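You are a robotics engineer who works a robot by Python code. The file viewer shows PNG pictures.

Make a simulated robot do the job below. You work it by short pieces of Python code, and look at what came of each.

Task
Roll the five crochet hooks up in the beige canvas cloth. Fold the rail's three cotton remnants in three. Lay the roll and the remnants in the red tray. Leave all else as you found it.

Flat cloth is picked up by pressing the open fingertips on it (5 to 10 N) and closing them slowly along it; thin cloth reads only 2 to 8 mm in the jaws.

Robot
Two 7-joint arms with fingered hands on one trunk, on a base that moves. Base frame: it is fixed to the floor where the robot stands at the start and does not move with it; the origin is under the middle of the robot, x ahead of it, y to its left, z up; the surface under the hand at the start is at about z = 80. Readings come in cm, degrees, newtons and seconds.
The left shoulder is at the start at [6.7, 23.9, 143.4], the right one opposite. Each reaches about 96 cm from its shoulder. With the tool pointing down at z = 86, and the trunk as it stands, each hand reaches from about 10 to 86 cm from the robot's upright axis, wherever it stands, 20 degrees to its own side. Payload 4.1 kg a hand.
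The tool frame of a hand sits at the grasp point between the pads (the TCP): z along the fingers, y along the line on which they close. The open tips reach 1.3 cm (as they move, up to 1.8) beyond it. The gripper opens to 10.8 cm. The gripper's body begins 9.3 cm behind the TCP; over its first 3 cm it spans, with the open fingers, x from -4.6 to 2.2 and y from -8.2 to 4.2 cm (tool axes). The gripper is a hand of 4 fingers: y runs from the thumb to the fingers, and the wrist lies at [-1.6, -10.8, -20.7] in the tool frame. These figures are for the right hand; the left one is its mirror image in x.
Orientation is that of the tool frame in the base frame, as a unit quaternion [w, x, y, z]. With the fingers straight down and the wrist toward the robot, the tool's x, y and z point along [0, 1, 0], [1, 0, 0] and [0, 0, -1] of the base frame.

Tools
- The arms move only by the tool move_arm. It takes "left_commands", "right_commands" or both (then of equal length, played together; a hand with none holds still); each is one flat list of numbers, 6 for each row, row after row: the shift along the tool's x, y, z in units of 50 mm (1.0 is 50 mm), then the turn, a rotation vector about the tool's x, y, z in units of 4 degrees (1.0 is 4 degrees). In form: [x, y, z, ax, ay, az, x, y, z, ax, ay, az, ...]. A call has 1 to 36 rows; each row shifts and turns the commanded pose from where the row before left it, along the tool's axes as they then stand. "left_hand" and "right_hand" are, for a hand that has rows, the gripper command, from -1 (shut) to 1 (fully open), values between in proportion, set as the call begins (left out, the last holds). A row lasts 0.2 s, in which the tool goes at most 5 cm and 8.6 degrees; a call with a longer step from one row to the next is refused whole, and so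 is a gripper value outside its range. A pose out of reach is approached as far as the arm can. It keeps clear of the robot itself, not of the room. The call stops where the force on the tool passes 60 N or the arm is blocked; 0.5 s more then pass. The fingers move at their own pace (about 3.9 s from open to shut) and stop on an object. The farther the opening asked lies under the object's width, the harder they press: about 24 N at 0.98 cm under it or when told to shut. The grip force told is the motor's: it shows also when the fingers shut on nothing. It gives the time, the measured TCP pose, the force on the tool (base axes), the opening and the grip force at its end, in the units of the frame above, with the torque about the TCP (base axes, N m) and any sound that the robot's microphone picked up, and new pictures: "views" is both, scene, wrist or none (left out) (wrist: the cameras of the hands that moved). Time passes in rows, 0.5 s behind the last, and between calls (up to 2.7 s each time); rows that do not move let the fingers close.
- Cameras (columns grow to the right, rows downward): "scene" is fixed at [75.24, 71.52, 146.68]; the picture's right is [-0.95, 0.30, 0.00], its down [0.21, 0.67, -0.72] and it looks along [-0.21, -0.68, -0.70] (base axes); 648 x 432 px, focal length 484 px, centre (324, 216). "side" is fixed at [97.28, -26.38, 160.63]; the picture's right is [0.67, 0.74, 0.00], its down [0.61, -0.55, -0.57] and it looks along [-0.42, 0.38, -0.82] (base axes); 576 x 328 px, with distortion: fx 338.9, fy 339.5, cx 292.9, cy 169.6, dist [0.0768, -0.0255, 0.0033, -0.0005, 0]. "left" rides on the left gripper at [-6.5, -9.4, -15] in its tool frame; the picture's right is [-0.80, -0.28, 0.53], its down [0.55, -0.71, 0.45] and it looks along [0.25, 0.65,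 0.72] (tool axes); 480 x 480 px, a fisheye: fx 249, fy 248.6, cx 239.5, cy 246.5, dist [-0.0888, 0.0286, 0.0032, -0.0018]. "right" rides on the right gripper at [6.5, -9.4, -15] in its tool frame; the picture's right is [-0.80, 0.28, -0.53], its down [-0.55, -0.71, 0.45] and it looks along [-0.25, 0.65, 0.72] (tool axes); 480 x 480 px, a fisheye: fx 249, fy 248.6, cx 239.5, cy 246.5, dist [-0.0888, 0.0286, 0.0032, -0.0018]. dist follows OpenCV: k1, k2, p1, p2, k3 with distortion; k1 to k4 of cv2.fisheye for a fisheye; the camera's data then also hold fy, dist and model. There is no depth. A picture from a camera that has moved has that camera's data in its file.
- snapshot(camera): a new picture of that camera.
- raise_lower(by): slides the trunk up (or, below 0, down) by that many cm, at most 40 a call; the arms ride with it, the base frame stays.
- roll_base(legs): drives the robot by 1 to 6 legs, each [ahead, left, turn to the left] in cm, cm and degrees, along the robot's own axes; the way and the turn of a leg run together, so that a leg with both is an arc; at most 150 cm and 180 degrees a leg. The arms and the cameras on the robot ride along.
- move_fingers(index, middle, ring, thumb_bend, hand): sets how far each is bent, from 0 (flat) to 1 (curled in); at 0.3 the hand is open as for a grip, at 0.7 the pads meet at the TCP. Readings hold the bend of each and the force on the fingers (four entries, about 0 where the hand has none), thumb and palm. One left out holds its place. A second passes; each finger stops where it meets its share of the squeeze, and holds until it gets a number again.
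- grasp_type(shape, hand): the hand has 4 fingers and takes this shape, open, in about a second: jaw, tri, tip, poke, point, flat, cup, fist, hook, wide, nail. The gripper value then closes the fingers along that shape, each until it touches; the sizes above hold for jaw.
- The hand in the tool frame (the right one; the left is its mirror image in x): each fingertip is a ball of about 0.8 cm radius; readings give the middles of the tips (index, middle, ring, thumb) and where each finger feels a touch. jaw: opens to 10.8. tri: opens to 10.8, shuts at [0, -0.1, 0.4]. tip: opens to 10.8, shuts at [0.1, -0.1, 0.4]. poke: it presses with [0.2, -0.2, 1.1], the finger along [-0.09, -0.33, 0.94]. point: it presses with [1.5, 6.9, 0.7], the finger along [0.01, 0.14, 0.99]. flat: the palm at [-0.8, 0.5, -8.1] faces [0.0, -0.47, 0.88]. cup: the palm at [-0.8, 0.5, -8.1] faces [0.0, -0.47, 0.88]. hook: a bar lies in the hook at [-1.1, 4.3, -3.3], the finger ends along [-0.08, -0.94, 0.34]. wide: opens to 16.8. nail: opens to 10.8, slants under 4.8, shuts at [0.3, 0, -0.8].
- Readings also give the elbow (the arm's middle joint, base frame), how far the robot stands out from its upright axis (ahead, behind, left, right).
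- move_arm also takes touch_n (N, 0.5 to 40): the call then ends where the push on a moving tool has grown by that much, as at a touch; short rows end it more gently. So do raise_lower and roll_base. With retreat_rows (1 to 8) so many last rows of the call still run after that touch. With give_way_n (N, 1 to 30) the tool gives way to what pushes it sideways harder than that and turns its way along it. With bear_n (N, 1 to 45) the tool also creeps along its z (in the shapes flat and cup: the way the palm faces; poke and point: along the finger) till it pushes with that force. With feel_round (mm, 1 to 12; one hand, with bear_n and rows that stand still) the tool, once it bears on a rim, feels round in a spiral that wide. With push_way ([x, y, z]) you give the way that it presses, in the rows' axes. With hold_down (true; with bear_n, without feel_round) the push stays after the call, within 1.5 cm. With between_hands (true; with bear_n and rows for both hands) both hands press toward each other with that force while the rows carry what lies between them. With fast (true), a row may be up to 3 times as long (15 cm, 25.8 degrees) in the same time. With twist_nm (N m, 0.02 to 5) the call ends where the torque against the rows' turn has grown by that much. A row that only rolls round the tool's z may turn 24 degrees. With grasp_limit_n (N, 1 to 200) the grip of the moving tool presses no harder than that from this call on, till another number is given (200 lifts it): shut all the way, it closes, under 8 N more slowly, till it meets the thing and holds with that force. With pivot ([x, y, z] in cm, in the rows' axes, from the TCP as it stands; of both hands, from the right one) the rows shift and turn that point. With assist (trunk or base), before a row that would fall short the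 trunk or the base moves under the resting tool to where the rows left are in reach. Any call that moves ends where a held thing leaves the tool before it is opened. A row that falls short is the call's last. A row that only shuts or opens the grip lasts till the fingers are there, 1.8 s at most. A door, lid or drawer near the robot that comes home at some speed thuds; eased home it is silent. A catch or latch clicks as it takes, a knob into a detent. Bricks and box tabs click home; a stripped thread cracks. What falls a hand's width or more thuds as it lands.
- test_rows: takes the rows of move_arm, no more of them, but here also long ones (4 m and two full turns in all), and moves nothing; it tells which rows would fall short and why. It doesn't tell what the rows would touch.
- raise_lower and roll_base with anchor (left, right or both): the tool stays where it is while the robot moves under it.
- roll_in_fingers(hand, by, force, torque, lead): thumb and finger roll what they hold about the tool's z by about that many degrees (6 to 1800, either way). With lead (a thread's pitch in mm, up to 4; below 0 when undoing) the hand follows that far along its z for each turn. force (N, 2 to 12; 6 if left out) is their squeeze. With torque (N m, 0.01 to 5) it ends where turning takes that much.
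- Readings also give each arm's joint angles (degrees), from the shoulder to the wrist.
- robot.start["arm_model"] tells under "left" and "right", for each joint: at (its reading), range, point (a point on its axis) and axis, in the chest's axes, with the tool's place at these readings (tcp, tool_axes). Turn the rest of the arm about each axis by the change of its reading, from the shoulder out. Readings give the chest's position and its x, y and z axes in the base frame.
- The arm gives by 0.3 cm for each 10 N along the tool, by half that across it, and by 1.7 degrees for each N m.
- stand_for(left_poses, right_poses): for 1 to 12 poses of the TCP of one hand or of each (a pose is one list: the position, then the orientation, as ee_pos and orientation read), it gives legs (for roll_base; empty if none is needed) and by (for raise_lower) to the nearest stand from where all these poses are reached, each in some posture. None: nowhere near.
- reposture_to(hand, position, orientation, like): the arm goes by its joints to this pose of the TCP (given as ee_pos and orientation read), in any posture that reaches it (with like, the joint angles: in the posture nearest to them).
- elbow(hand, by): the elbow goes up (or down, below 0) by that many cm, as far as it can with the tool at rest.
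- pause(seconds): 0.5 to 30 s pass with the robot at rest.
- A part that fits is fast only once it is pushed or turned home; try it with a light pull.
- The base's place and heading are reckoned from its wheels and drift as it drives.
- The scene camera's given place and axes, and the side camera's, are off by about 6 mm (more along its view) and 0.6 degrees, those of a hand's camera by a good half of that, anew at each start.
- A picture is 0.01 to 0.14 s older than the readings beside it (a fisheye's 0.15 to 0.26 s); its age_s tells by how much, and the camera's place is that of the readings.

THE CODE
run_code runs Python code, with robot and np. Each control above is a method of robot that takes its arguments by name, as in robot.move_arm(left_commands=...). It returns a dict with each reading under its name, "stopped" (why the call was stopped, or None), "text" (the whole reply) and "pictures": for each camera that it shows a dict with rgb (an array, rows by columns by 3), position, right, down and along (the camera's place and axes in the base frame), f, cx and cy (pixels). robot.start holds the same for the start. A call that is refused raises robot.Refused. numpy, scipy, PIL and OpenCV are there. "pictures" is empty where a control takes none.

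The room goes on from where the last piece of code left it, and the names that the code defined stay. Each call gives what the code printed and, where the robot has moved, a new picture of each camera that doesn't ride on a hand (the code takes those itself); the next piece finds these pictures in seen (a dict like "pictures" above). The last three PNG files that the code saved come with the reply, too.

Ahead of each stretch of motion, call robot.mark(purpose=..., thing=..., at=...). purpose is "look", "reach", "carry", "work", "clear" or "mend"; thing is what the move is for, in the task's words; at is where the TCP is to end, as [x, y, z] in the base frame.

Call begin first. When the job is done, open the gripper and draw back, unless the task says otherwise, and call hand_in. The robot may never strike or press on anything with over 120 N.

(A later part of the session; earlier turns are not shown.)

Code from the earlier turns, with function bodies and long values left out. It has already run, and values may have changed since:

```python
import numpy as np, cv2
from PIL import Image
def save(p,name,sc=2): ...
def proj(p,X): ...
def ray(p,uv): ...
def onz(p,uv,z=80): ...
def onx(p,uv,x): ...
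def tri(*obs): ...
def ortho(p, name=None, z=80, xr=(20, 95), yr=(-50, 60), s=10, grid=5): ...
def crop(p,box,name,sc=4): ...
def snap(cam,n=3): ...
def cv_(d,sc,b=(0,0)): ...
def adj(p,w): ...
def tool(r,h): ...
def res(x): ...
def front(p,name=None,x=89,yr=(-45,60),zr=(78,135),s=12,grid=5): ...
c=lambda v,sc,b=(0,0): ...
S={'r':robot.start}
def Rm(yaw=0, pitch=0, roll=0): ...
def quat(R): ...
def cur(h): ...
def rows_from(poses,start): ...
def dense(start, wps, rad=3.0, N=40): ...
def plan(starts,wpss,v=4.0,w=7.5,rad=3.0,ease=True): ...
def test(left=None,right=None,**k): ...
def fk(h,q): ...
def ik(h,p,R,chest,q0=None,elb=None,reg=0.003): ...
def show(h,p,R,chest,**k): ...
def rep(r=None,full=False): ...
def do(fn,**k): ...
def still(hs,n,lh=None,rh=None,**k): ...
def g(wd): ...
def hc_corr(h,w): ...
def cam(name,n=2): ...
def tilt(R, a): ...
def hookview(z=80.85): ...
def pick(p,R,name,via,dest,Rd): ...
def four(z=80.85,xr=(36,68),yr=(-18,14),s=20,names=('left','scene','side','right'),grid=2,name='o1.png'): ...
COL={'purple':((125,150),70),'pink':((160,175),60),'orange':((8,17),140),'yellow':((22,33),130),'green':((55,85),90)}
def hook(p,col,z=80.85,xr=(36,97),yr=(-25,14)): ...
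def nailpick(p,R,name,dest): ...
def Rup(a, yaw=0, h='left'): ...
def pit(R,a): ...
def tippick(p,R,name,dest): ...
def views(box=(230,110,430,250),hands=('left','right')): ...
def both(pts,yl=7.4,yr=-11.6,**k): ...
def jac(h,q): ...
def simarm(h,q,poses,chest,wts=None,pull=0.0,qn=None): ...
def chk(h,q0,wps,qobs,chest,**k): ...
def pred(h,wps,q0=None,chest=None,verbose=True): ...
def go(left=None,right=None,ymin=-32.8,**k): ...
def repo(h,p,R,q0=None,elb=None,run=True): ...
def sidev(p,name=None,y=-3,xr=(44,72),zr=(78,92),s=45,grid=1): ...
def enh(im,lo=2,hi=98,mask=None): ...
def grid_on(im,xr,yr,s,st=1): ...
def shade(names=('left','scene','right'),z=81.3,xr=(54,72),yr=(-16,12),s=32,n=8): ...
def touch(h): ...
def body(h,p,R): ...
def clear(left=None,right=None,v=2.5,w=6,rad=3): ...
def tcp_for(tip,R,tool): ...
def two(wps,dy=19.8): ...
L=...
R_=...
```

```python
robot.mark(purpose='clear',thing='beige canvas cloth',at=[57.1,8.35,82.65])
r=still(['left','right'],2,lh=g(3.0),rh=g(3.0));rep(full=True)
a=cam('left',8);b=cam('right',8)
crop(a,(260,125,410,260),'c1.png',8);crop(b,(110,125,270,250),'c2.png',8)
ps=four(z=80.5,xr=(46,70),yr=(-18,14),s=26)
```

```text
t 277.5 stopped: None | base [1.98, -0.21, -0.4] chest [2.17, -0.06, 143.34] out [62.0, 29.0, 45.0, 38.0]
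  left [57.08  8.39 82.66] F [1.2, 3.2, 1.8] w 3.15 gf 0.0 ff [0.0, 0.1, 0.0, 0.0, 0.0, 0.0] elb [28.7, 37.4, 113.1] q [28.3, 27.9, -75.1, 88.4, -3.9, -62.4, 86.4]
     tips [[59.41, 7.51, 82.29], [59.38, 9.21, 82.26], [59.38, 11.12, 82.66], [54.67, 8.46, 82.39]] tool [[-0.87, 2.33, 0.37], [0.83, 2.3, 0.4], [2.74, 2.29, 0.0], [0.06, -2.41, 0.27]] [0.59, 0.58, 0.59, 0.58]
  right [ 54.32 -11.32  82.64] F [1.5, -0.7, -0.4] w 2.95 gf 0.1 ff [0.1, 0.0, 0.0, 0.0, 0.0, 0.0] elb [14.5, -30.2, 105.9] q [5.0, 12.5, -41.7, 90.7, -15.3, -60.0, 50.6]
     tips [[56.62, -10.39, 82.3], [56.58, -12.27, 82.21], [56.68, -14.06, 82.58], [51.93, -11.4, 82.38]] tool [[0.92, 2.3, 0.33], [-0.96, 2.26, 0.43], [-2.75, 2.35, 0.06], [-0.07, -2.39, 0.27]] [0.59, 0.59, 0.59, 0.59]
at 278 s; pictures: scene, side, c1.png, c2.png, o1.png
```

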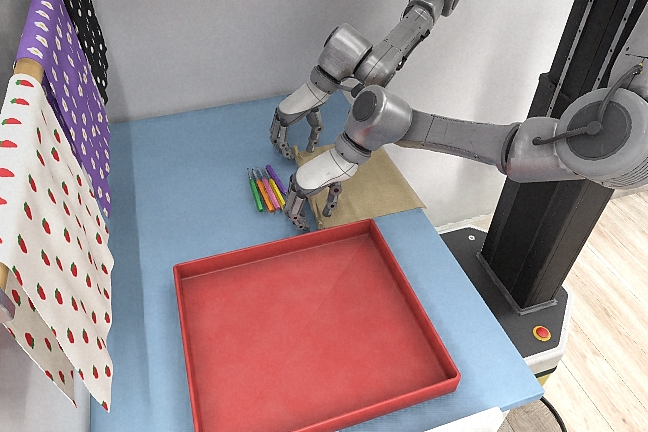

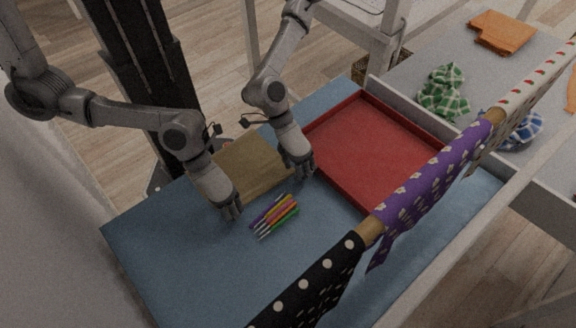

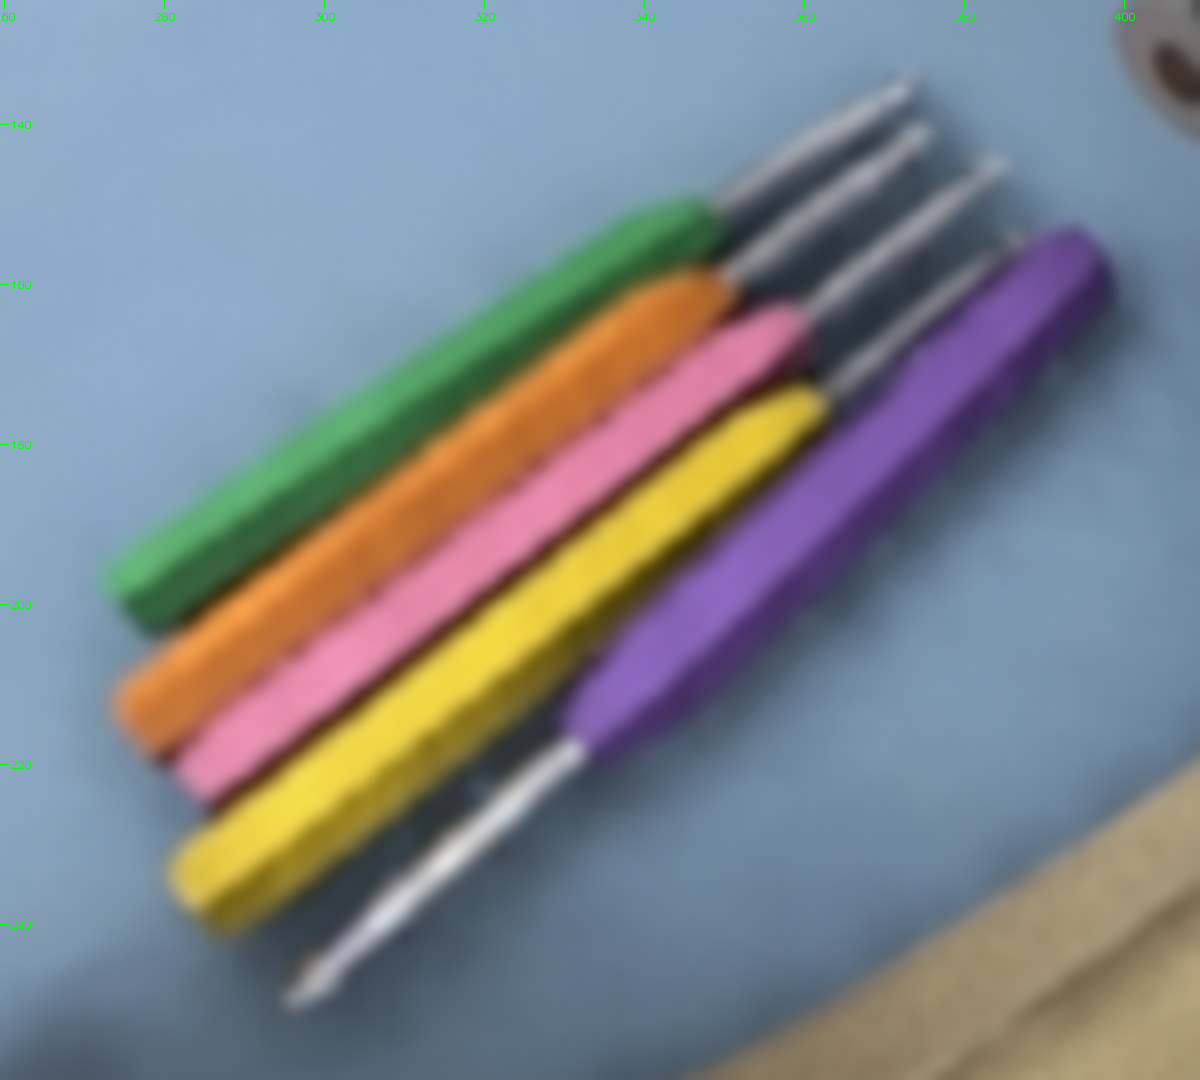

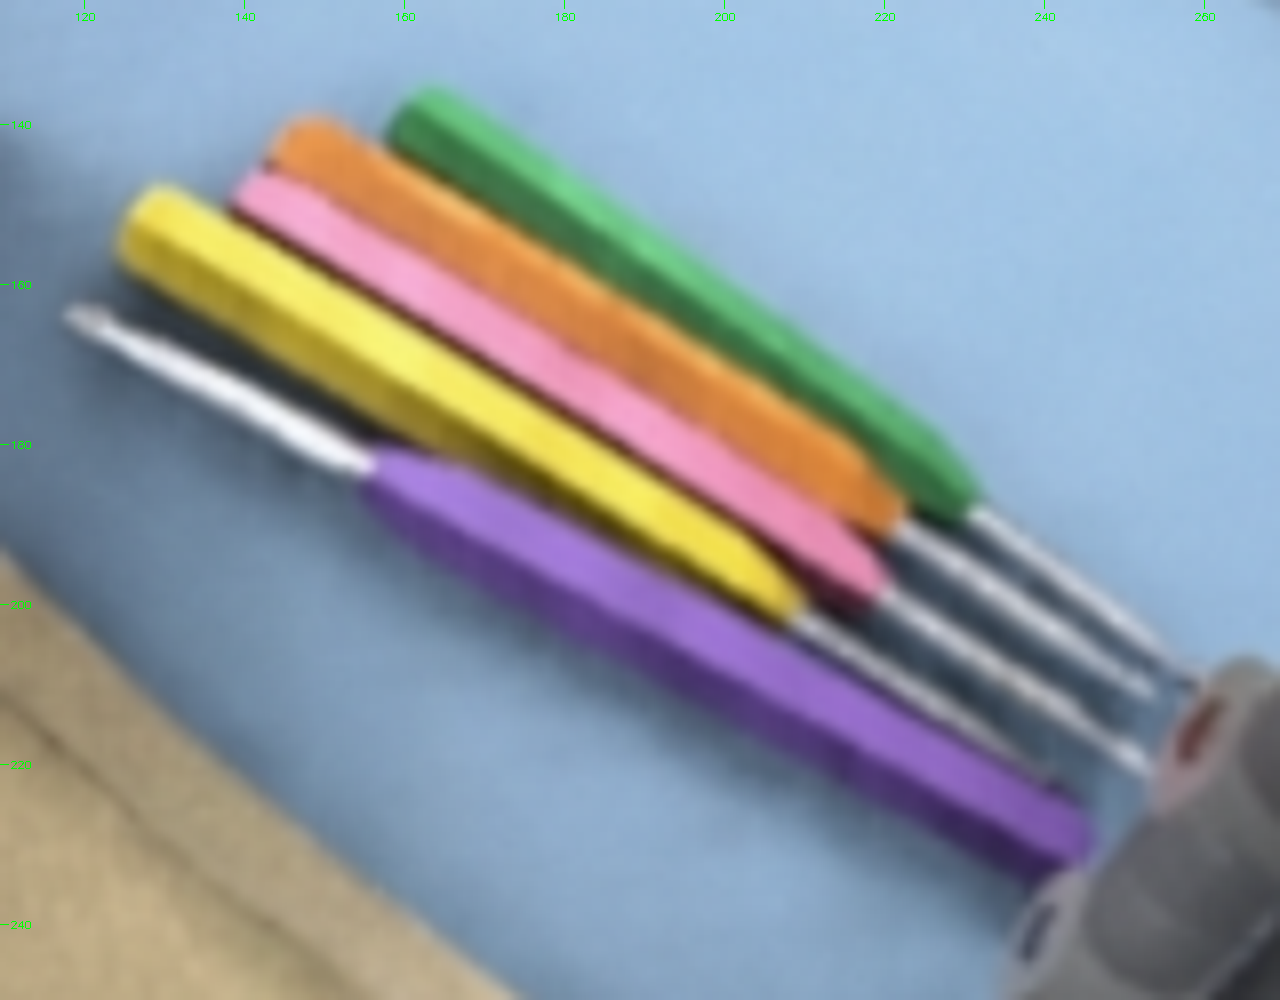

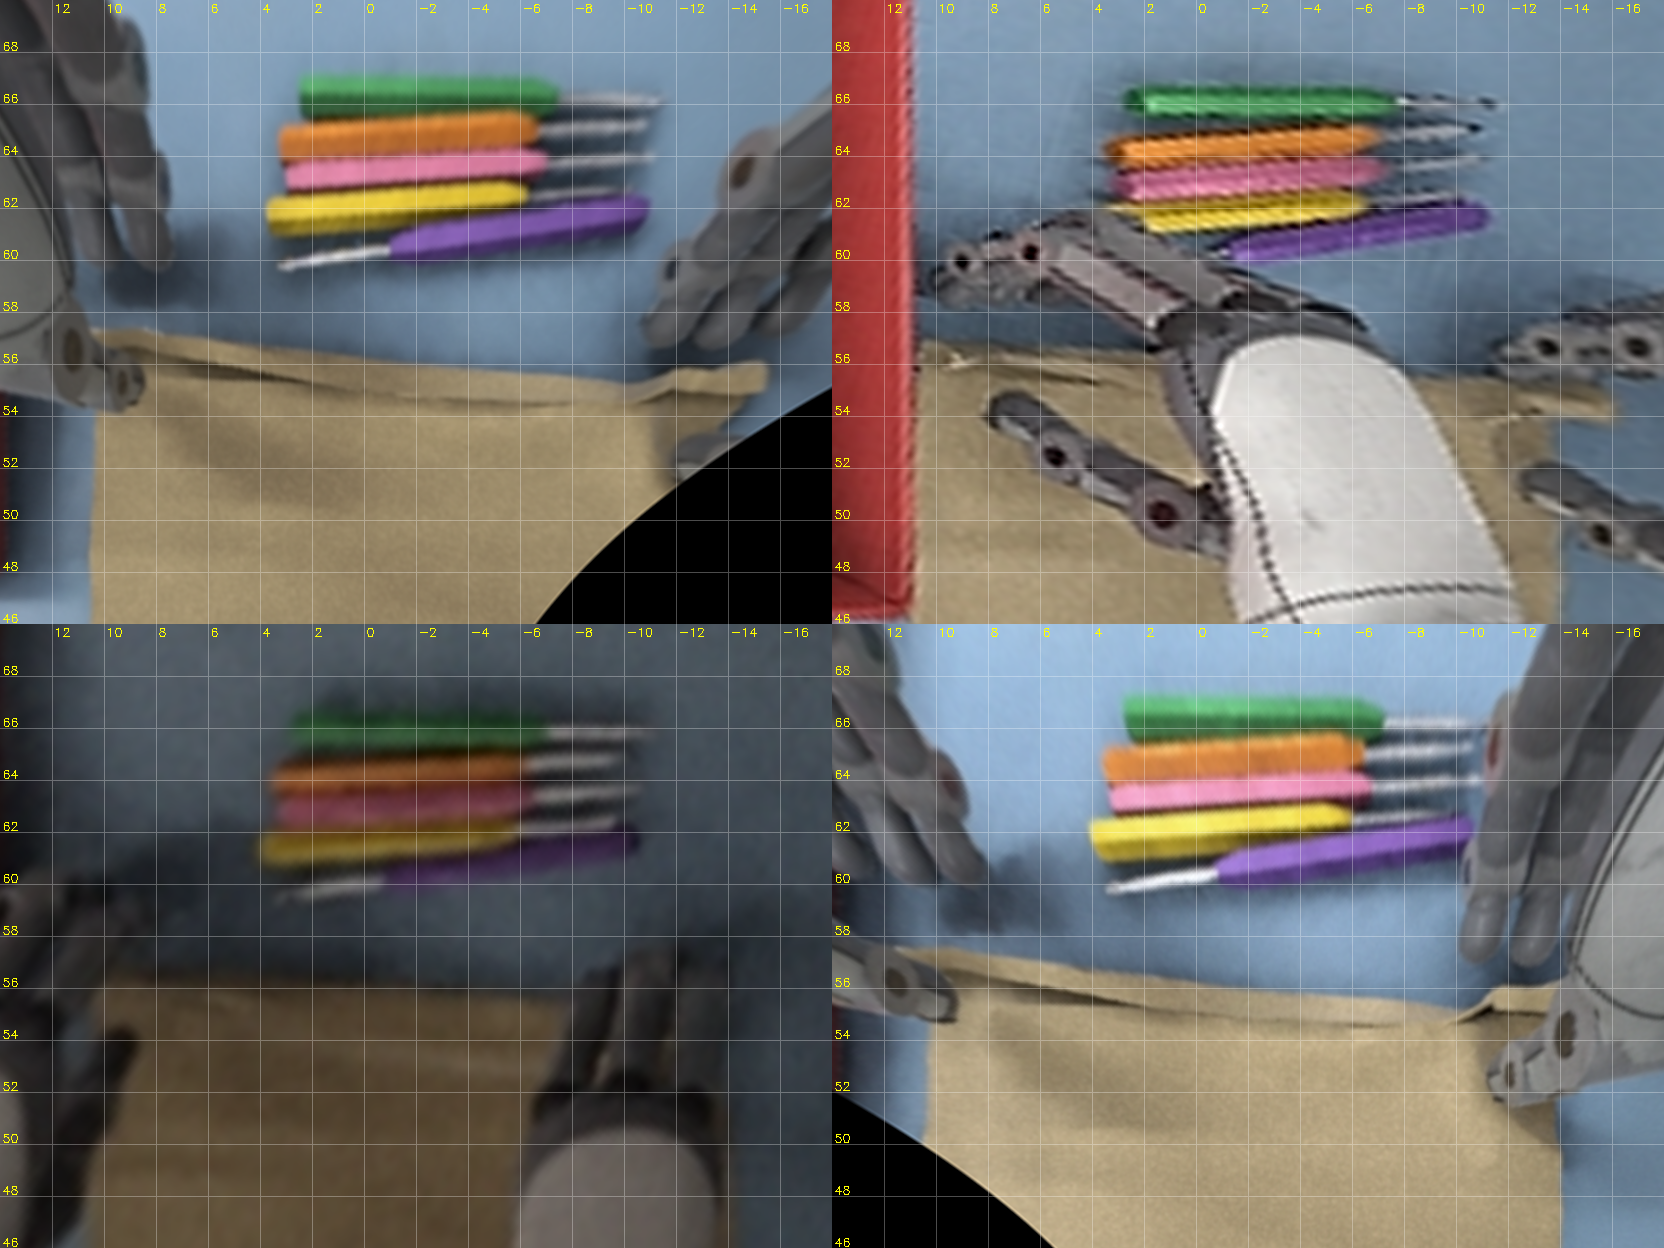

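```python
RP=Rm(7,19)
FT=np.array([0.07,1.28,0.37])   # between index and middle tips at 1.0 opening (left hand)
pP=tcp_for((61.65,-4.5,81.9),RP,FT);print(pP)
L=[((57.3,8.2,85.5),Rm(1,2)),((59.5,1,87),Rm(5,13)),(pP+(0,0,2.3),RP)]
R_=[((54.6,-12,85.5),Rm(0,0)),((58,-19,90),Rm(0,0)),((60,-22,92),Rm(0,0))]
clear(L,R_);pred('right',R_)
robot.mark(purpose='reach',thing='purple crochet hook',at=[float(v) for v in pP])
r=go(left=L,right=R_,lh=g(1.0),v=2.2,rad=2)
rep(full=True)
def hk(names=('left','scene'),xr=(48,70),yr=(-14,10),z=80.65,s=36):
    ps=[cam(n,4) for n in names]
    Image.fromarray(np.hstack([ortho(p,None,z=z,xr=xr,yr=yr,s=s,grid=1) for p in ps])).save('o1.png')
    for k in COL: print(k,*[hook(p,k,z=z,xr=xr,yr=yr) for p in ps])
    return ps
ps=hk();save(ps[0]['rgb'],'l.png',2)
```

```text
[60.33772587 -4.73165269 81.83311464]
clear [2.1 1.9 1.5 2.2 2.6 3.3 4.5 6.3 6.7]
right q [ 10.  25. -33. 103.   3. -68.  41.] elbow [ 18.8 -38.  109. ] elbow y range -38.0 -30.5 zmin 106.0 wrist y -23.6 -13.1 zmin 104.7
Traceback (most recent call last):
  File "code100", line 8, in <module>
    r=go(left=L,right=R_,lh=g(1.0),v=2.2,rad=2)
  File "code51", line 11, in go
    if e<ymin or wv<-34: raise RuntimeError('right arm too near the wall: elbow %.1f wrist %.1f'%(e,wv))
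                         ^^^^^^^^^^^^^^^^^^^^^^^^^^^^^^^^^^^^^^^^^^^^^^^^^^^^^^^^^^^^^^^^^^^^^^^^^^^^^^^
RuntimeError: right arm too near the wall: elbow -38.1 wrist -23.6
at 278 s; pictures: none, as the robot has not moved
```

```python
for tgt,R in (((64,-15,98),Rm(0,0)),((62,-17,96),Rm(0,10)),((62,-19,94),Rm(-20,10)),((60,-20,92),Rm(0,0,-20)),((60,-22,92),Rm(-30,0,-10))):
    R_=[((54.6,-11.6,85.5),Rm(0,0)),((np.array(tgt)*0.7+np.array((54.6,-11.6,88))*0.3),R),(tgt,R)]
    print(tgt);clear(L,R_);pred('right',R_)
```

```text
(64, -15, 98)
clear [ 2.   1.  -0.1  1.   2.7  4.5  5.3  6.6  8.6  8.8]
right q [ 19.  17. -33. 102.   2. -79.  41.] elbow [ 24.9 -32.6 109.4] elbow y range -32.6 -30.4 zmin 106.0 wrist y -16.6 -12.9 zmin 104.8
(62, -17, 96)
clear [2.  1.2 0.2 0.9 1.7 2.8 3.1 4.1 4.8]
right q [ 11.  20. -35. 104.  -9. -65.  46.] elbow [ 19.  -35.  107.9] elbow y range -35.0 -30.4 zmin 106.0 wrist y -18.6 -12.9 zmin 104.8
(62, -19, 94)
clear [ 2.   0.9 -0.8 -0.6  0.2  2.1  2.8  3.9  4.7]
right q [  9.  11. -31.  97. -25. -72.  58.] elbow [ 18.1 -29.5 106.5] elbow y range -30.5 -28.6 zmin 105.9 wrist y -15.6 -12.9 zmin 104.8
(60, -20, 92)
clear [ 2.   1.  -0.9 -1.8 -2.1 -0.7  0.3  0.6  1.1]
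right q [ 15.  18. -40.  96. -16. -80.  40.] elbow [ 21.4 -33.  108.1] elbow y range -33.0 -30.4 zmin 106.0 wrist y -14.4 -12.2 zmin 104.7
(60, -22, 92)
clear [ 2.   0.7 -1.  -0.9  0.1  1.5  3.4  4.   5.   5.6]
right q [ 14.   9. -29.  91. -22. -88.  58.] elbow [ 21.1 -27.7 107.1] elbow y range -30.4 -26.5 zmin 106.0 wrist y -14.9 -12.0 zmin 104.8
at 278 s; pictures: none, as the robot has not moved
```

```python
L=[((57.3,8.6,85.5),Rm(1,2)),((59.5,3,87),Rm(5,12)),(pP+(0,0,2.3),RP)]
R_=[((57,-13.5,91),Rm(-4,0)),((62,-15.8,97),Rm(-8,2)),((64,-16.3,99),Rm(-10,2))]
clear(L,R_);pred('right',R_)
r=go(left=L,right=R_,lh=g(1.0),v=2.5,rad=2)
rep(full=True)
def hk(names=('left','scene'),xr=(48,70),yr=(-14,10),z=80.65,s=36):
    ps=[cam(n,4) for n in names]
    Image.fromarray(np.hstack([ortho(p,None,z=z,xr=xr,yr=yr,s=s,grid=1) for p in ps])).save('o1.png')
    for k in COL: print(k,*[hook(p,k,z=z,xr=xr,yr=yr) for p in ps])
    return ps
ps=hk(('left','scene','right'),s=26);save(ps[0]['rgb'],'l.png',2)
```

```text
clear [ 2.1  2.6  3.5  4.2  4.7  5.5  6.9  7.8  8.3  8.9 10.   9.8]
right q [ 18.  14. -31. 102.  -7. -82.  47.] elbow [ 24.  -30.7 108.6] elbow y range -31.2 -30.3 zmin 106.0 wrist y -15.9 -12.9 zmin 104.8
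t 281.0 stopped: None | base [1.98, -0.21, -0.4] chest [2.23, -0.17, 143.37] out [68.0, 29.0, 32.0, 38.0]
  left [60.43 -4.75 84.06] F [0.6, 0.5, -0.4] w 0.88 gf 0.2 ff [0.0, 0.0, 0.0, 0.0, 0.0, 0.0] elb [29.2, 23.7, 110.5] q [30.4, 7.0, -79.1, 66.3, -27.9, -69.4, 104.9]
     tips [[61.81, -5.42, 83.97], [61.58, -3.59, 83.93], [61.26, -1.83, 84.51], [59.23, -4.92, 83.31]] tool [[-0.83, 1.19, 0.51], [1.01, 1.17, 0.54], [2.8, 1.26, -0.04], [-0.02, -1.39, 0.31]] [0.66, 0.66, 0.66, 0.66]
  right [ 63.93 -16.33  99.01] F [-0.1, 0.5, -1.9] w 2.95 gf 0.0 ff [0.0, 0.0, 0.0, 0.1, 0.1, 0.0] elb [23.5, -30.6, 108.4] q [17.8, 13.5, -30.8, 102.5, -7.5, -82.2, 47.3]
     tips [[66.37, -15.84, 98.78], [66.0, -17.68, 98.67], [65.75, -19.46, 99.03], [61.58, -15.97, 98.64]] tool [[0.92, 2.3, 0.33], [-0.96, 2.26, 0.43], [-2.75, 2.35, 0.06], [-0.07, -2.39, 0.27]] [0.59, 0.59, 0.59, 0.59]
purple (array([ 61.74, -10.54]), array([60.61, -3.7 ]), 99.3) (array([60.83, -4.87]), array([60.44, -0.83]), 95.6) (array([61.33, -6.32]), array([ 61.82, -10.39]), 96.8)
pink (array([63.56, -6.8 ]), array([63.59, -1.8 ]), 89.7) (array([62.87,  3.3 ]), array([63.53, -7.  ]), 93.6) (array([64.2 , -6.12]), array([63.1 , -6.14]), 0.6)
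orange (array([64.99, -4.25]), array([64.77, -6.45]), 84.5) (array([64.14,  3.49]), array([64.79, -6.5 ]), 93.7) (array([65.2 , -5.98]), array([64.4 , -6.03]), 3.6)
yellow (array([62.44, -3.88]), array([62.32, -5.91]), 86.7) (array([61.52,  3.9 ]), array([62.14, -6.02]), 93.6) None
green (array([66.62, -3.96]), array([65.87, -7.28]), 77.3) (array([66.13,  2.9 ]), array([66.03, -7.4 ]), 89.4) (array([66.3 , -2.89]), array([66.06, -6.92]), 86.6)
at 281 s; pictures: scene, side, o1.png, l.png
```

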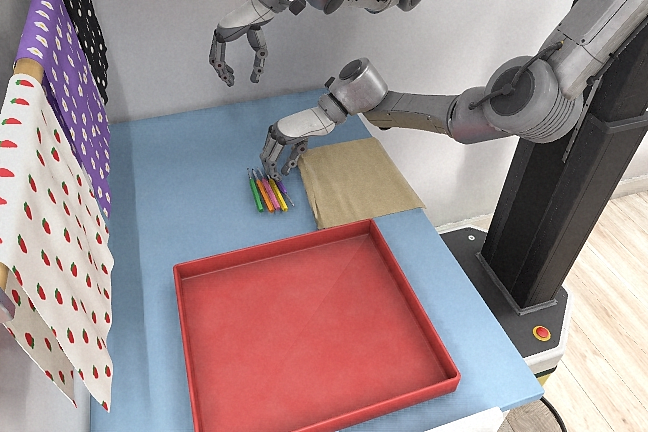

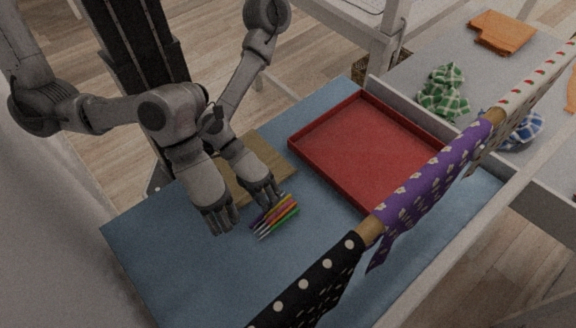

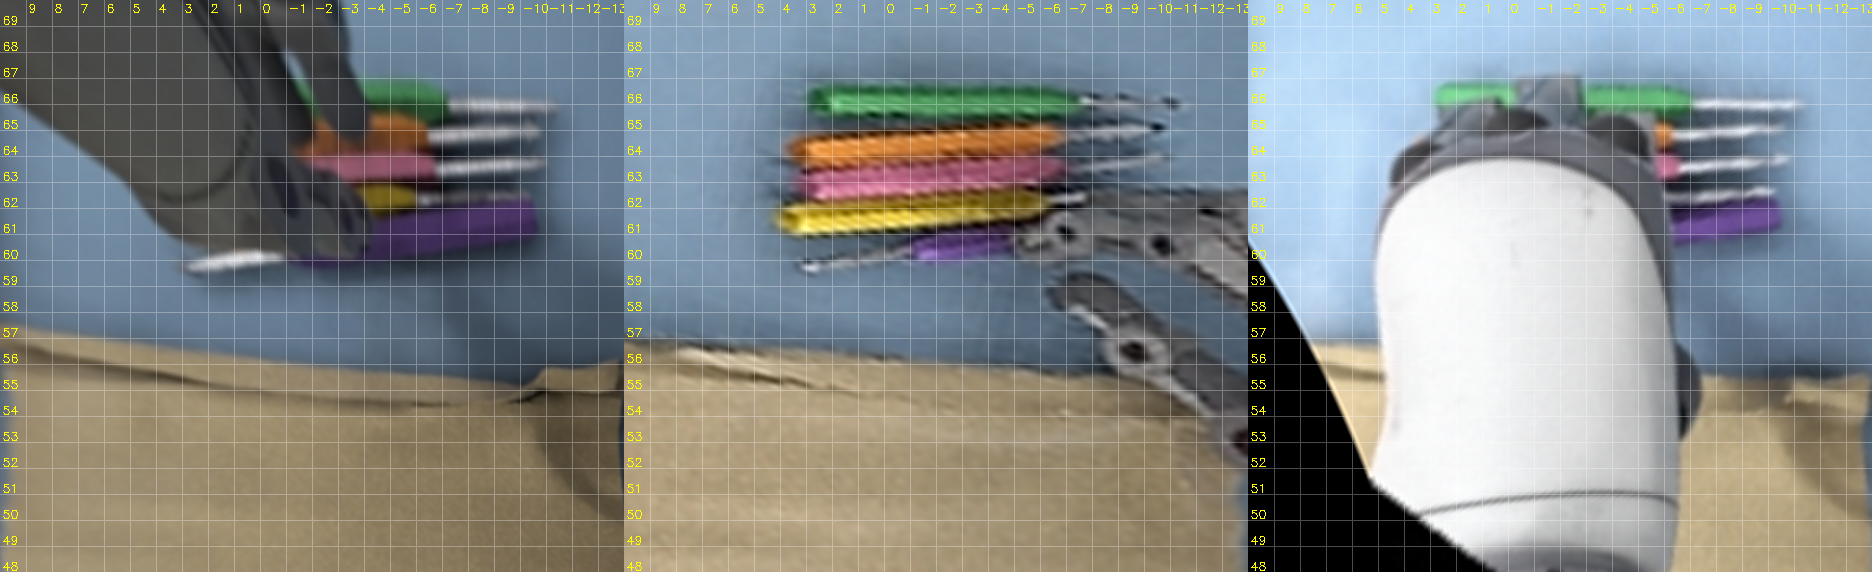

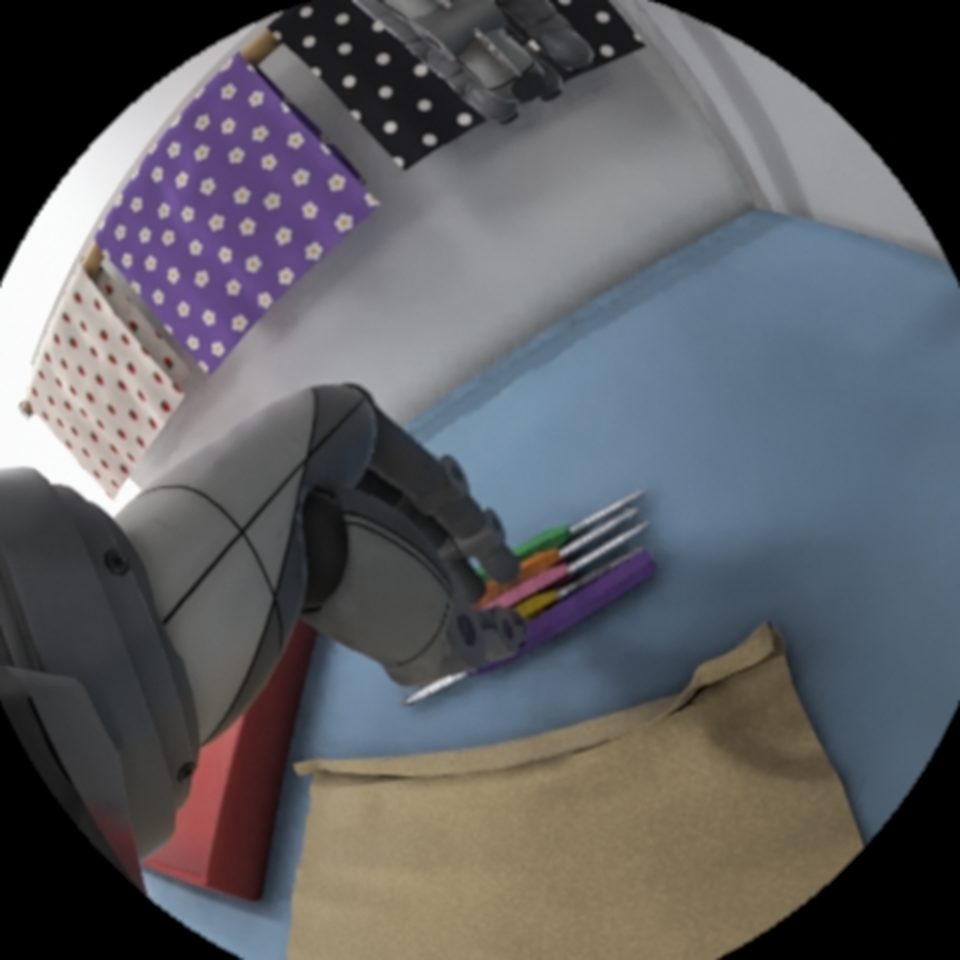

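```python
def ftool(h='left'):
    t=np.array(S['r'][h+'_fingertips'],float);return (t[0]+t[1])/2
RP=Rm(7,22)
pP=tcp_for((61.52,-4.5,81.95),RP,ftool())
r=go(left=[(pP,RP)],v=0.8)
rep(full=True);touch('left')
r=still(['left'],1,lh=-1,grasp_limit_n=5)
rep(full=True);touch('left')
p=cam('left',3);crop(p,(180,230,360,380),'c1.png',6)
```

```text
t 282.3 stopped: None | base [1.98, -0.21, -0.4] chest [2.22, -0.19, 143.37] out [68.0, 29.0, 31.0, 38.0]
  left [60.16 -4.79 82.  ] F [0.8, 1.4, 0.9] w 0.88 gf 0.0 ff [0.1, 0.1, 0.0, 0.0, 0.0, 0.0] elb [28.5, 22.5, 110.1] q [29.5, 5.1, -80.9, 59.9, -32.5, -67.5, 110.5]
     tips [[61.55, -5.45, 81.97], [61.31, -3.62, 81.93], [60.94, -1.86, 82.5], [59.0, -4.96, 81.2]] tool [[-0.83, 1.19, 0.51], [1.01, 1.17, 0.54], [2.8, 1.26, -0.04], [-0.02, -1.39, 0.31]] [0.66, 0.66, 0.66, 0.66]
  right [ 63.94 -16.35  99.01] F [0.0, 0.6, -1.7] w 2.95 gf 0.0 ff [0.1, 0.0, 0.0, 0.0, 0.0, 0.0] elb [23.5, -30.6, 108.4] q [17.8, 13.5, -30.8, 102.5, -7.5, -82.2, 47.3]
     tips [[66.38, -15.86, 98.78], [66.01, -17.7, 98.67], [65.76, -19.48, 99.03], [61.59, -15.99, 98.64]] tool [[0.92, 2.3, 0.33], [-0.96, 2.26, 0.43], [-2.75, 2.35, 0.06], [-0.07, -2.39, 0.27]] [0.59, 0.59, 0.59, 0.59]
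left touch [] [0.1, 0.1, 0.0, 0.0, 0.0, 0.0]
   > left_touch: [[-0.72, 0.1, 0.66], [0.49, 0.46, 1.16], -, [-0.21, -0.35, 0.78]]
t 283.2 stopped: None | base [1.98, -0.21, -0.4] chest [2.2, -0.17, 143.37] out [68.0, 29.0, 31.0, 38.0]
  left [60.18 -4.73 82.08] F [1.9, 2.0, 2.8] w 0.0 gf 4.6 ff [1.3, 2.3, 0.0, 0.1, 1.9, 0.0] elb [28.5, 22.5, 110.1] q [29.5, 5.2, -80.8, 60.1, -32.4, -67.6, 110.4]
     tips [[60.89, -5.52, 81.92], [60.91, -3.74, 81.87], [60.14, -1.9, 82.13], [59.58, -4.86, 81.47]] tool [[-0.87, 0.5, 0.37], [0.89, 0.71, 0.51], [2.81, 0.32, 0.07], [-0.05, -0.8, 0.34]] [0.71, 0.7, 0.71, 0.7]
  right [ 63.92 -16.33  99.  ] F [0.1, 0.5, -1.8] w 2.95 gf 0.1 ff [0.0, 0.1, 0.1, 0.1, 0.0, 0.1] elb [23.5, -30.6, 108.4] q [17.8, 13.5, -30.8, 102.4, -7.5, -82.2, 47.3]
     tips [[66.36, -15.84, 98.77], [65.99, -17.68, 98.66], [65.74, -19.46, 99.02], [61.57, -15.97, 98.63]] tool [[0.92, 2.3, 0.33], [-0.96, 2.26, 0.43], [-2.75, 2.35, 0.06], [-0.07, -2.39, 0.27]] [0.59, 0.59, 0.59, 0.59]
left touch [('idx', [60.61, -5.4, 81.5]), ('mid', [60.97, -4.13, 81.17]), ('thumb', [60.17, -4.94, 81.23])] [1.3, 2.3, 0.0, 0.1, 1.9, 0.0]
at 283 s; pictures: scene, side, c1.png
```

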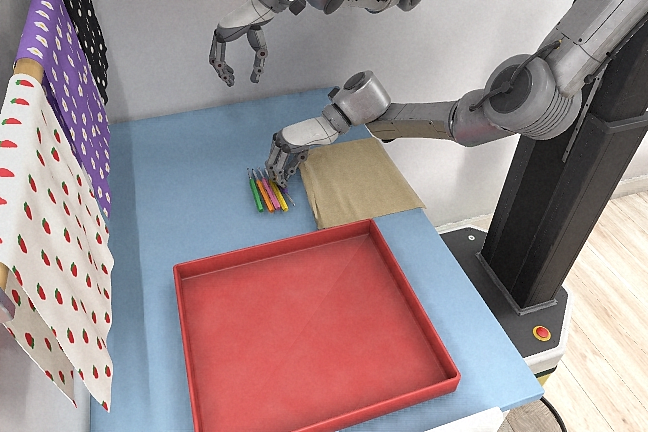

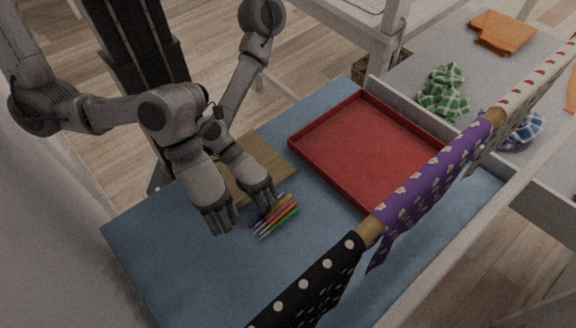

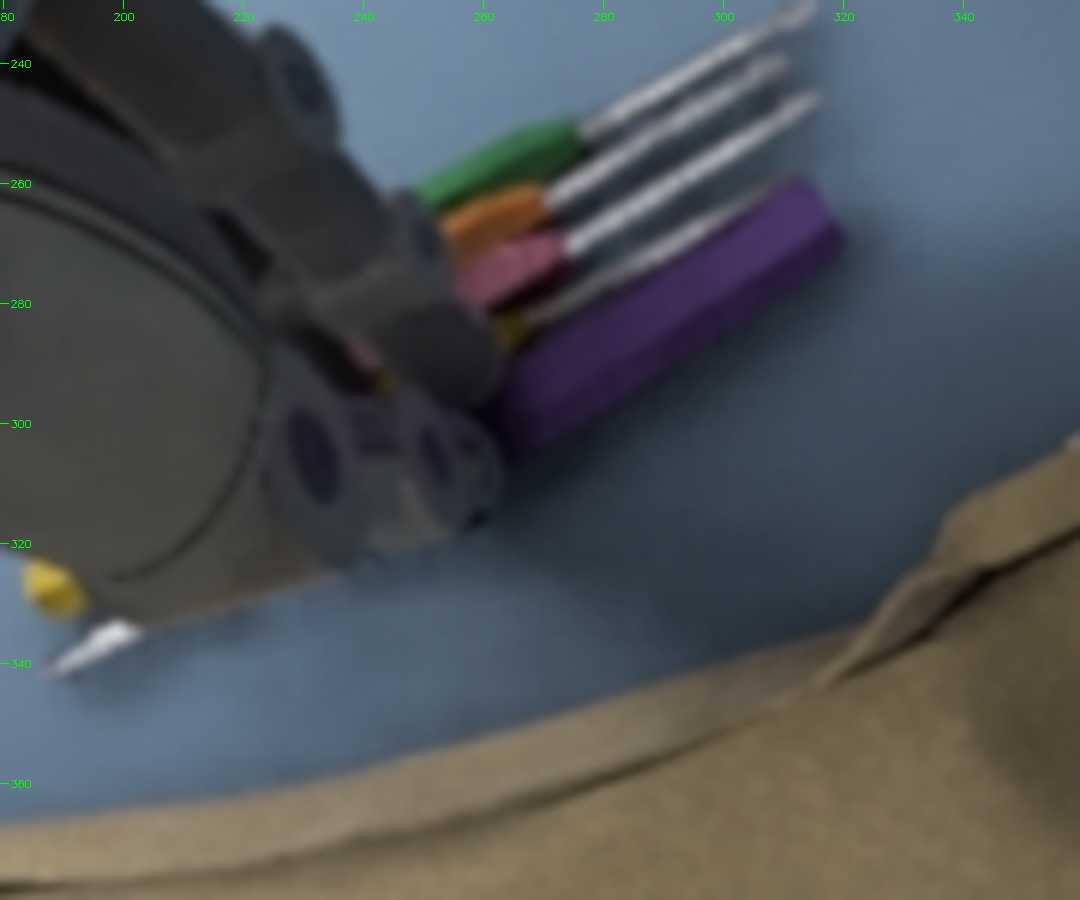

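```python
import inspect
p=robot.snapshot(camera='scene'); print(p.keys())
```

```text
dict_keys(['stopped', 'text', 'taken', 'pictures'])
at 283 s; pictures: none, as the robot has not moved
```

```python
Sx,ps=views(box=(200,90,460,270))
save(Sx['rgb'],'s.png',2)
rep(True)
```

```text
Traceback (most recent call last):
  File "code105", line 4, in <module>
    rep(True)
    ~~~^^^^^^
  File "code11", line 4, in rep
    print('t',r['clock'],'stopped:',r['stopped'],'| base',r['robot x, y, heading'],'chest',r['chest position'],'out',r['stands out'])
              ~^^^^^^^^^
TypeError: 'bool' object is not subscriptable
at 283 s; pictures: c1.png, l.png, s.png
```

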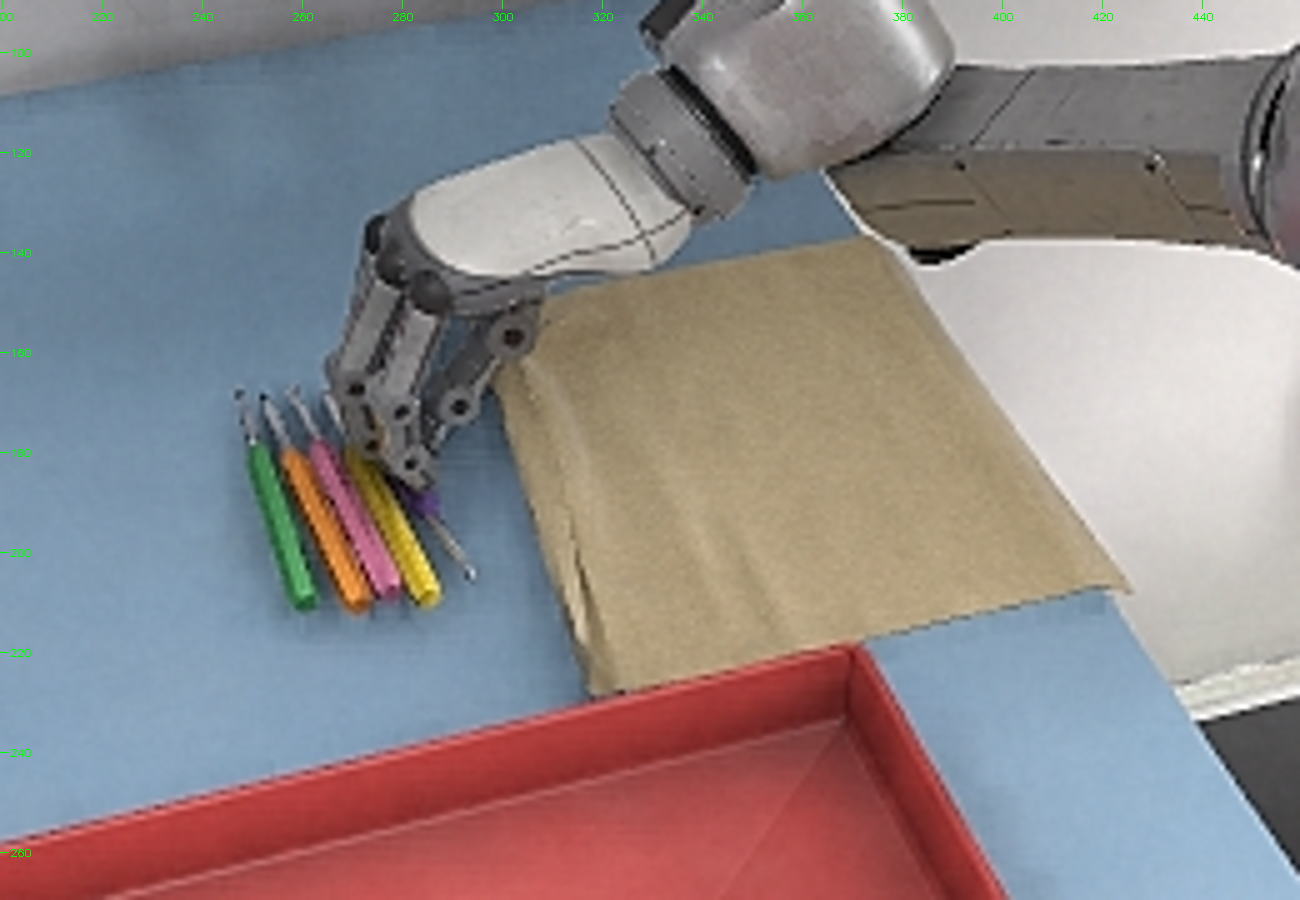

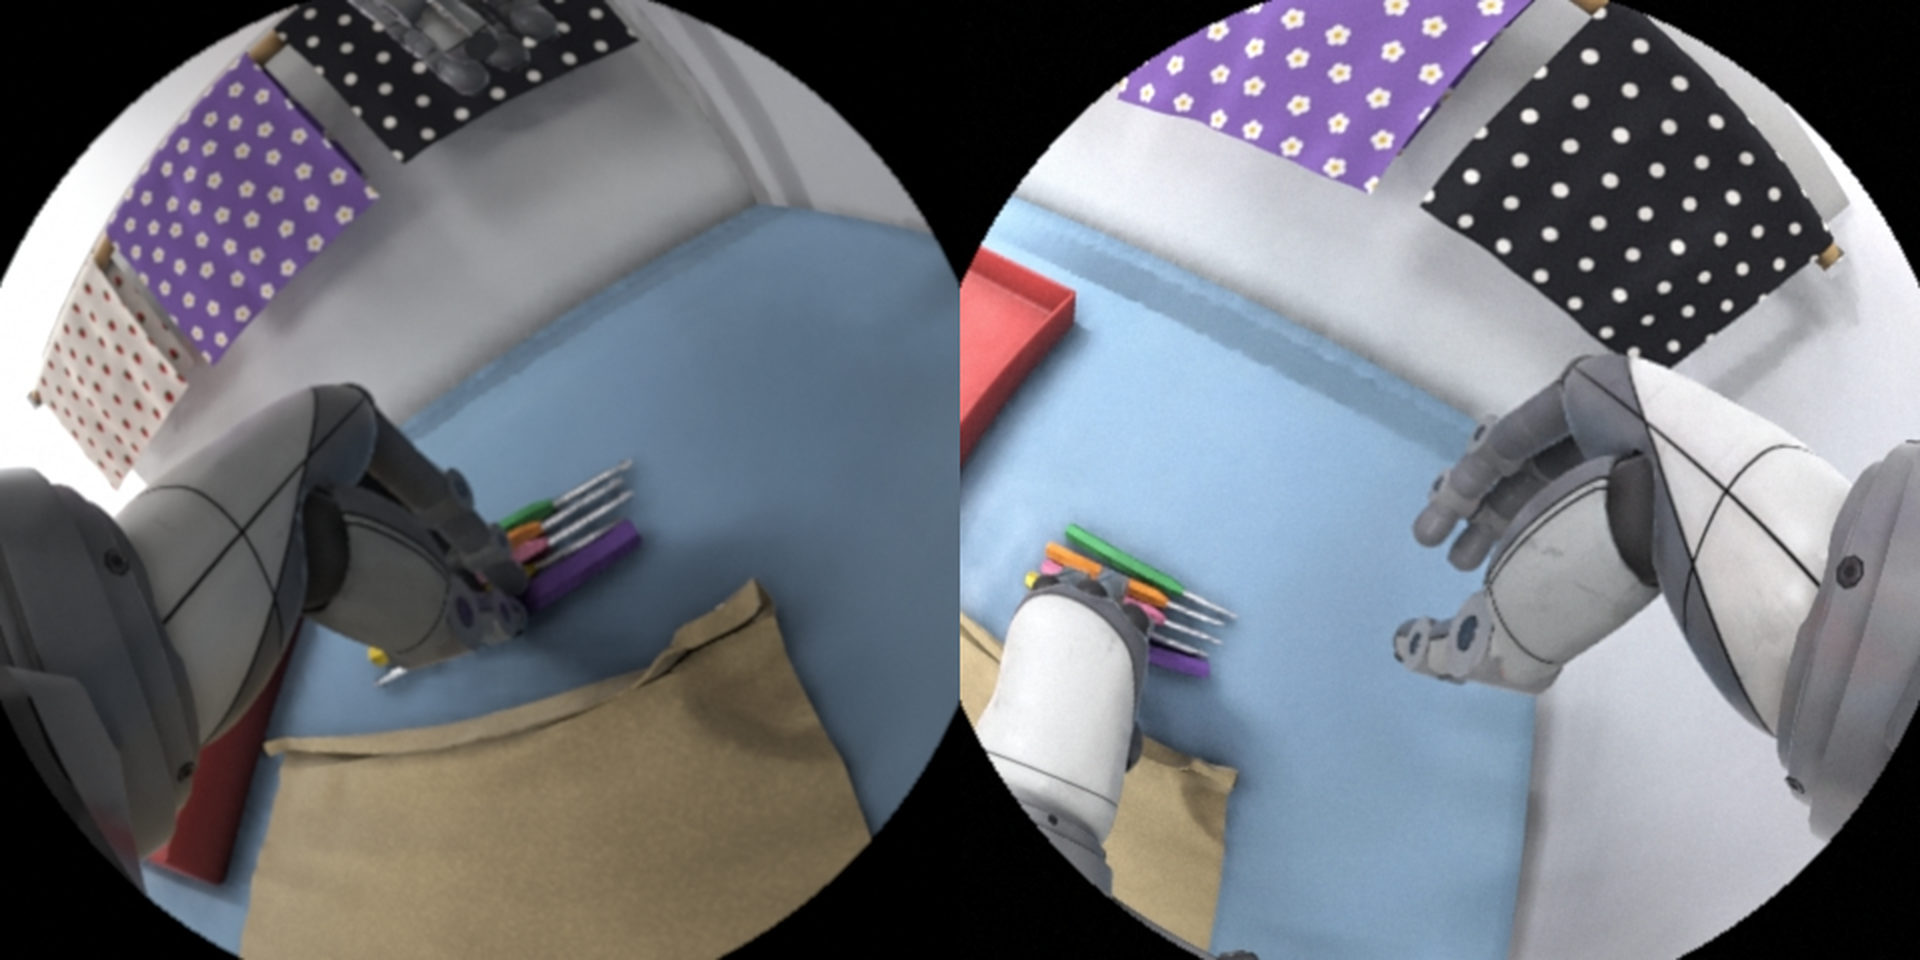

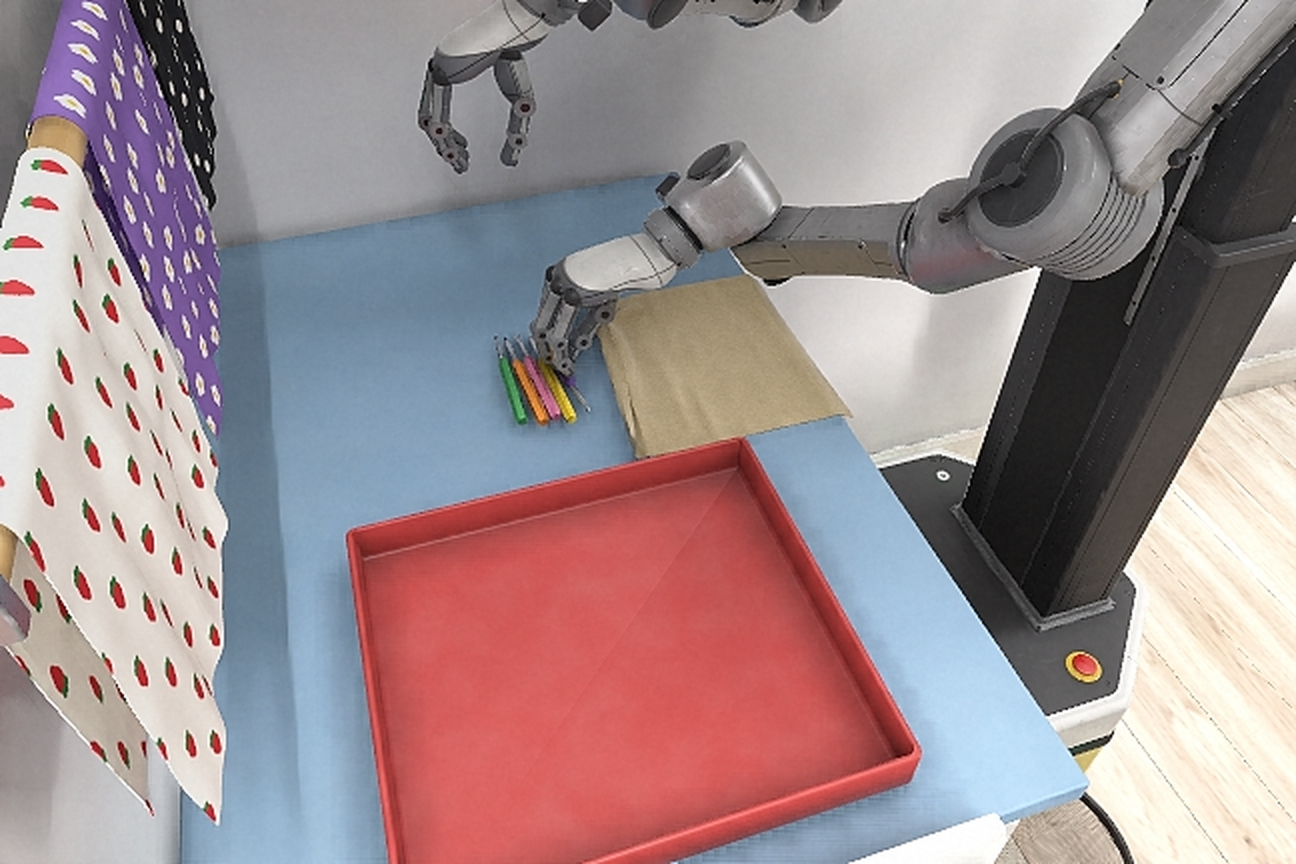

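```python
rep(full=True)
p,R=cur('left')
for n,t in zip(('idx','mid','ring','thumb'),S['r']['left_fingertips']): print(n,(p+R.apply(np.array(t,float))).round(2),t)
touch('left')
ps=hk(('left','scene','right'),xr=(54,72),yr=(-13,7),s=30)
```

```text
t 283.2 stopped: None | base [1.98, -0.21, -0.4] chest [2.2, -0.17, 143.37] out [68.0, 29.0, 31.0, 38.0]
  left [60.18 -4.73 82.08] F [1.9, 2.0, 2.8] w 0.0 gf 4.6 ff [1.3, 2.3, 0.0, 0.1, 1.9, 0.0] elb [28.5, 22.5, 110.1] q [29.5, 5.2, -80.8, 60.1, -32.4, -67.6, 110.4]
     tips [[60.89, -5.52, 81.92], [60.91, -3.74, 81.87], [60.14, -1.9, 82.13], [59.58, -4.86, 81.47]] tool [[-0.87, 0.5, 0.37], [0.89, 0.71, 0.51], [2.81, 0.32, 0.07], [-0.05, -0.8, 0.34]] [0.71, 0.7, 0.71, 0.7]
  right [ 63.92 -16.33  99.  ] F [0.1, 0.5, -1.8] w 2.95 gf 0.1 ff [0.0, 0.1, 0.1, 0.1, 0.0, 0.1] elb [23.5, -30.6, 108.4] q [17.8, 13.5, -30.8, 102.4, -7.5, -82.2, 47.3]
     tips [[66.36, -15.84, 98.77], [65.99, -17.68, 98.66], [65.74, -19.46, 99.02], [61.57, -15.97, 98.63]] tool [[0.92, 2.3, 0.33], [-0.96, 2.26, 0.43], [-2.75, 2.35, 0.06], [-0.07, -2.39, 0.27]] [0.59, 0.59, 0.59, 0.59]
idx [60.89 -5.52 81.92] [-0.87, 0.5, 0.37]
mid [60.91 -3.74 81.87] [0.89, 0.71, 0.51]
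ring [60.14 -1.9  82.13] [2.81, 0.32, 0.07]
thumb [59.58 -4.86 81.47] [-0.05, -0.8, 0.34]
left touch [('idx', [60.61, -5.4, 81.5]), ('mid', [60.97, -4.13, 81.17]), ('thumb', [60.17, -4.94, 81.23])] [1.3, 2.3, 0.0, 0.1, 1.9, 0.0]
purple (array([ 61.52, -10.63]), array([60.82, -5.8 ]), 98.3) (array([60.88, -3.14]), array([60.06, -0.98]), 110.7) (array([ 61.71, -10.51]), array([61.1 , -6.31]), 98.2)
pink (array([63.81, -4.75]), array([63.56, -6.85]), 83.3) (array([63.56, -7.01]), array([62.82,  3.3 ]), 94.1) (array([63.68, -6.62]), array([63.88, -3.39]), 86.4)
orange (array([65.65, -4.61]), array([64.52, -6.57]), 60.1) (array([64.81, -6.5 ]), array([64.14,  3.5 ]), 93.8) (array([64.73, -0.9 ]), array([64.1,  3.2]), 98.7)
yellow (array([61.99,  3.91]), array([60.83,  2.67]), 46.7) (array([62.01, -5.71]), array([61.47,  3.9 ]), 93.2) (array([61.94,  3.32]), array([61.83,  3.61]), 110.3)
green (array([66.94, -4.18]), array([65.96, -7.28]), 72.6) (array([66.13,  2.9 ]), array([66.02, -7.4 ]), 89.4) (array([66.19,  2.6 ]), array([66.16, -7.1 ]), 89.8)
at 283 s; pictures: o1.png
```

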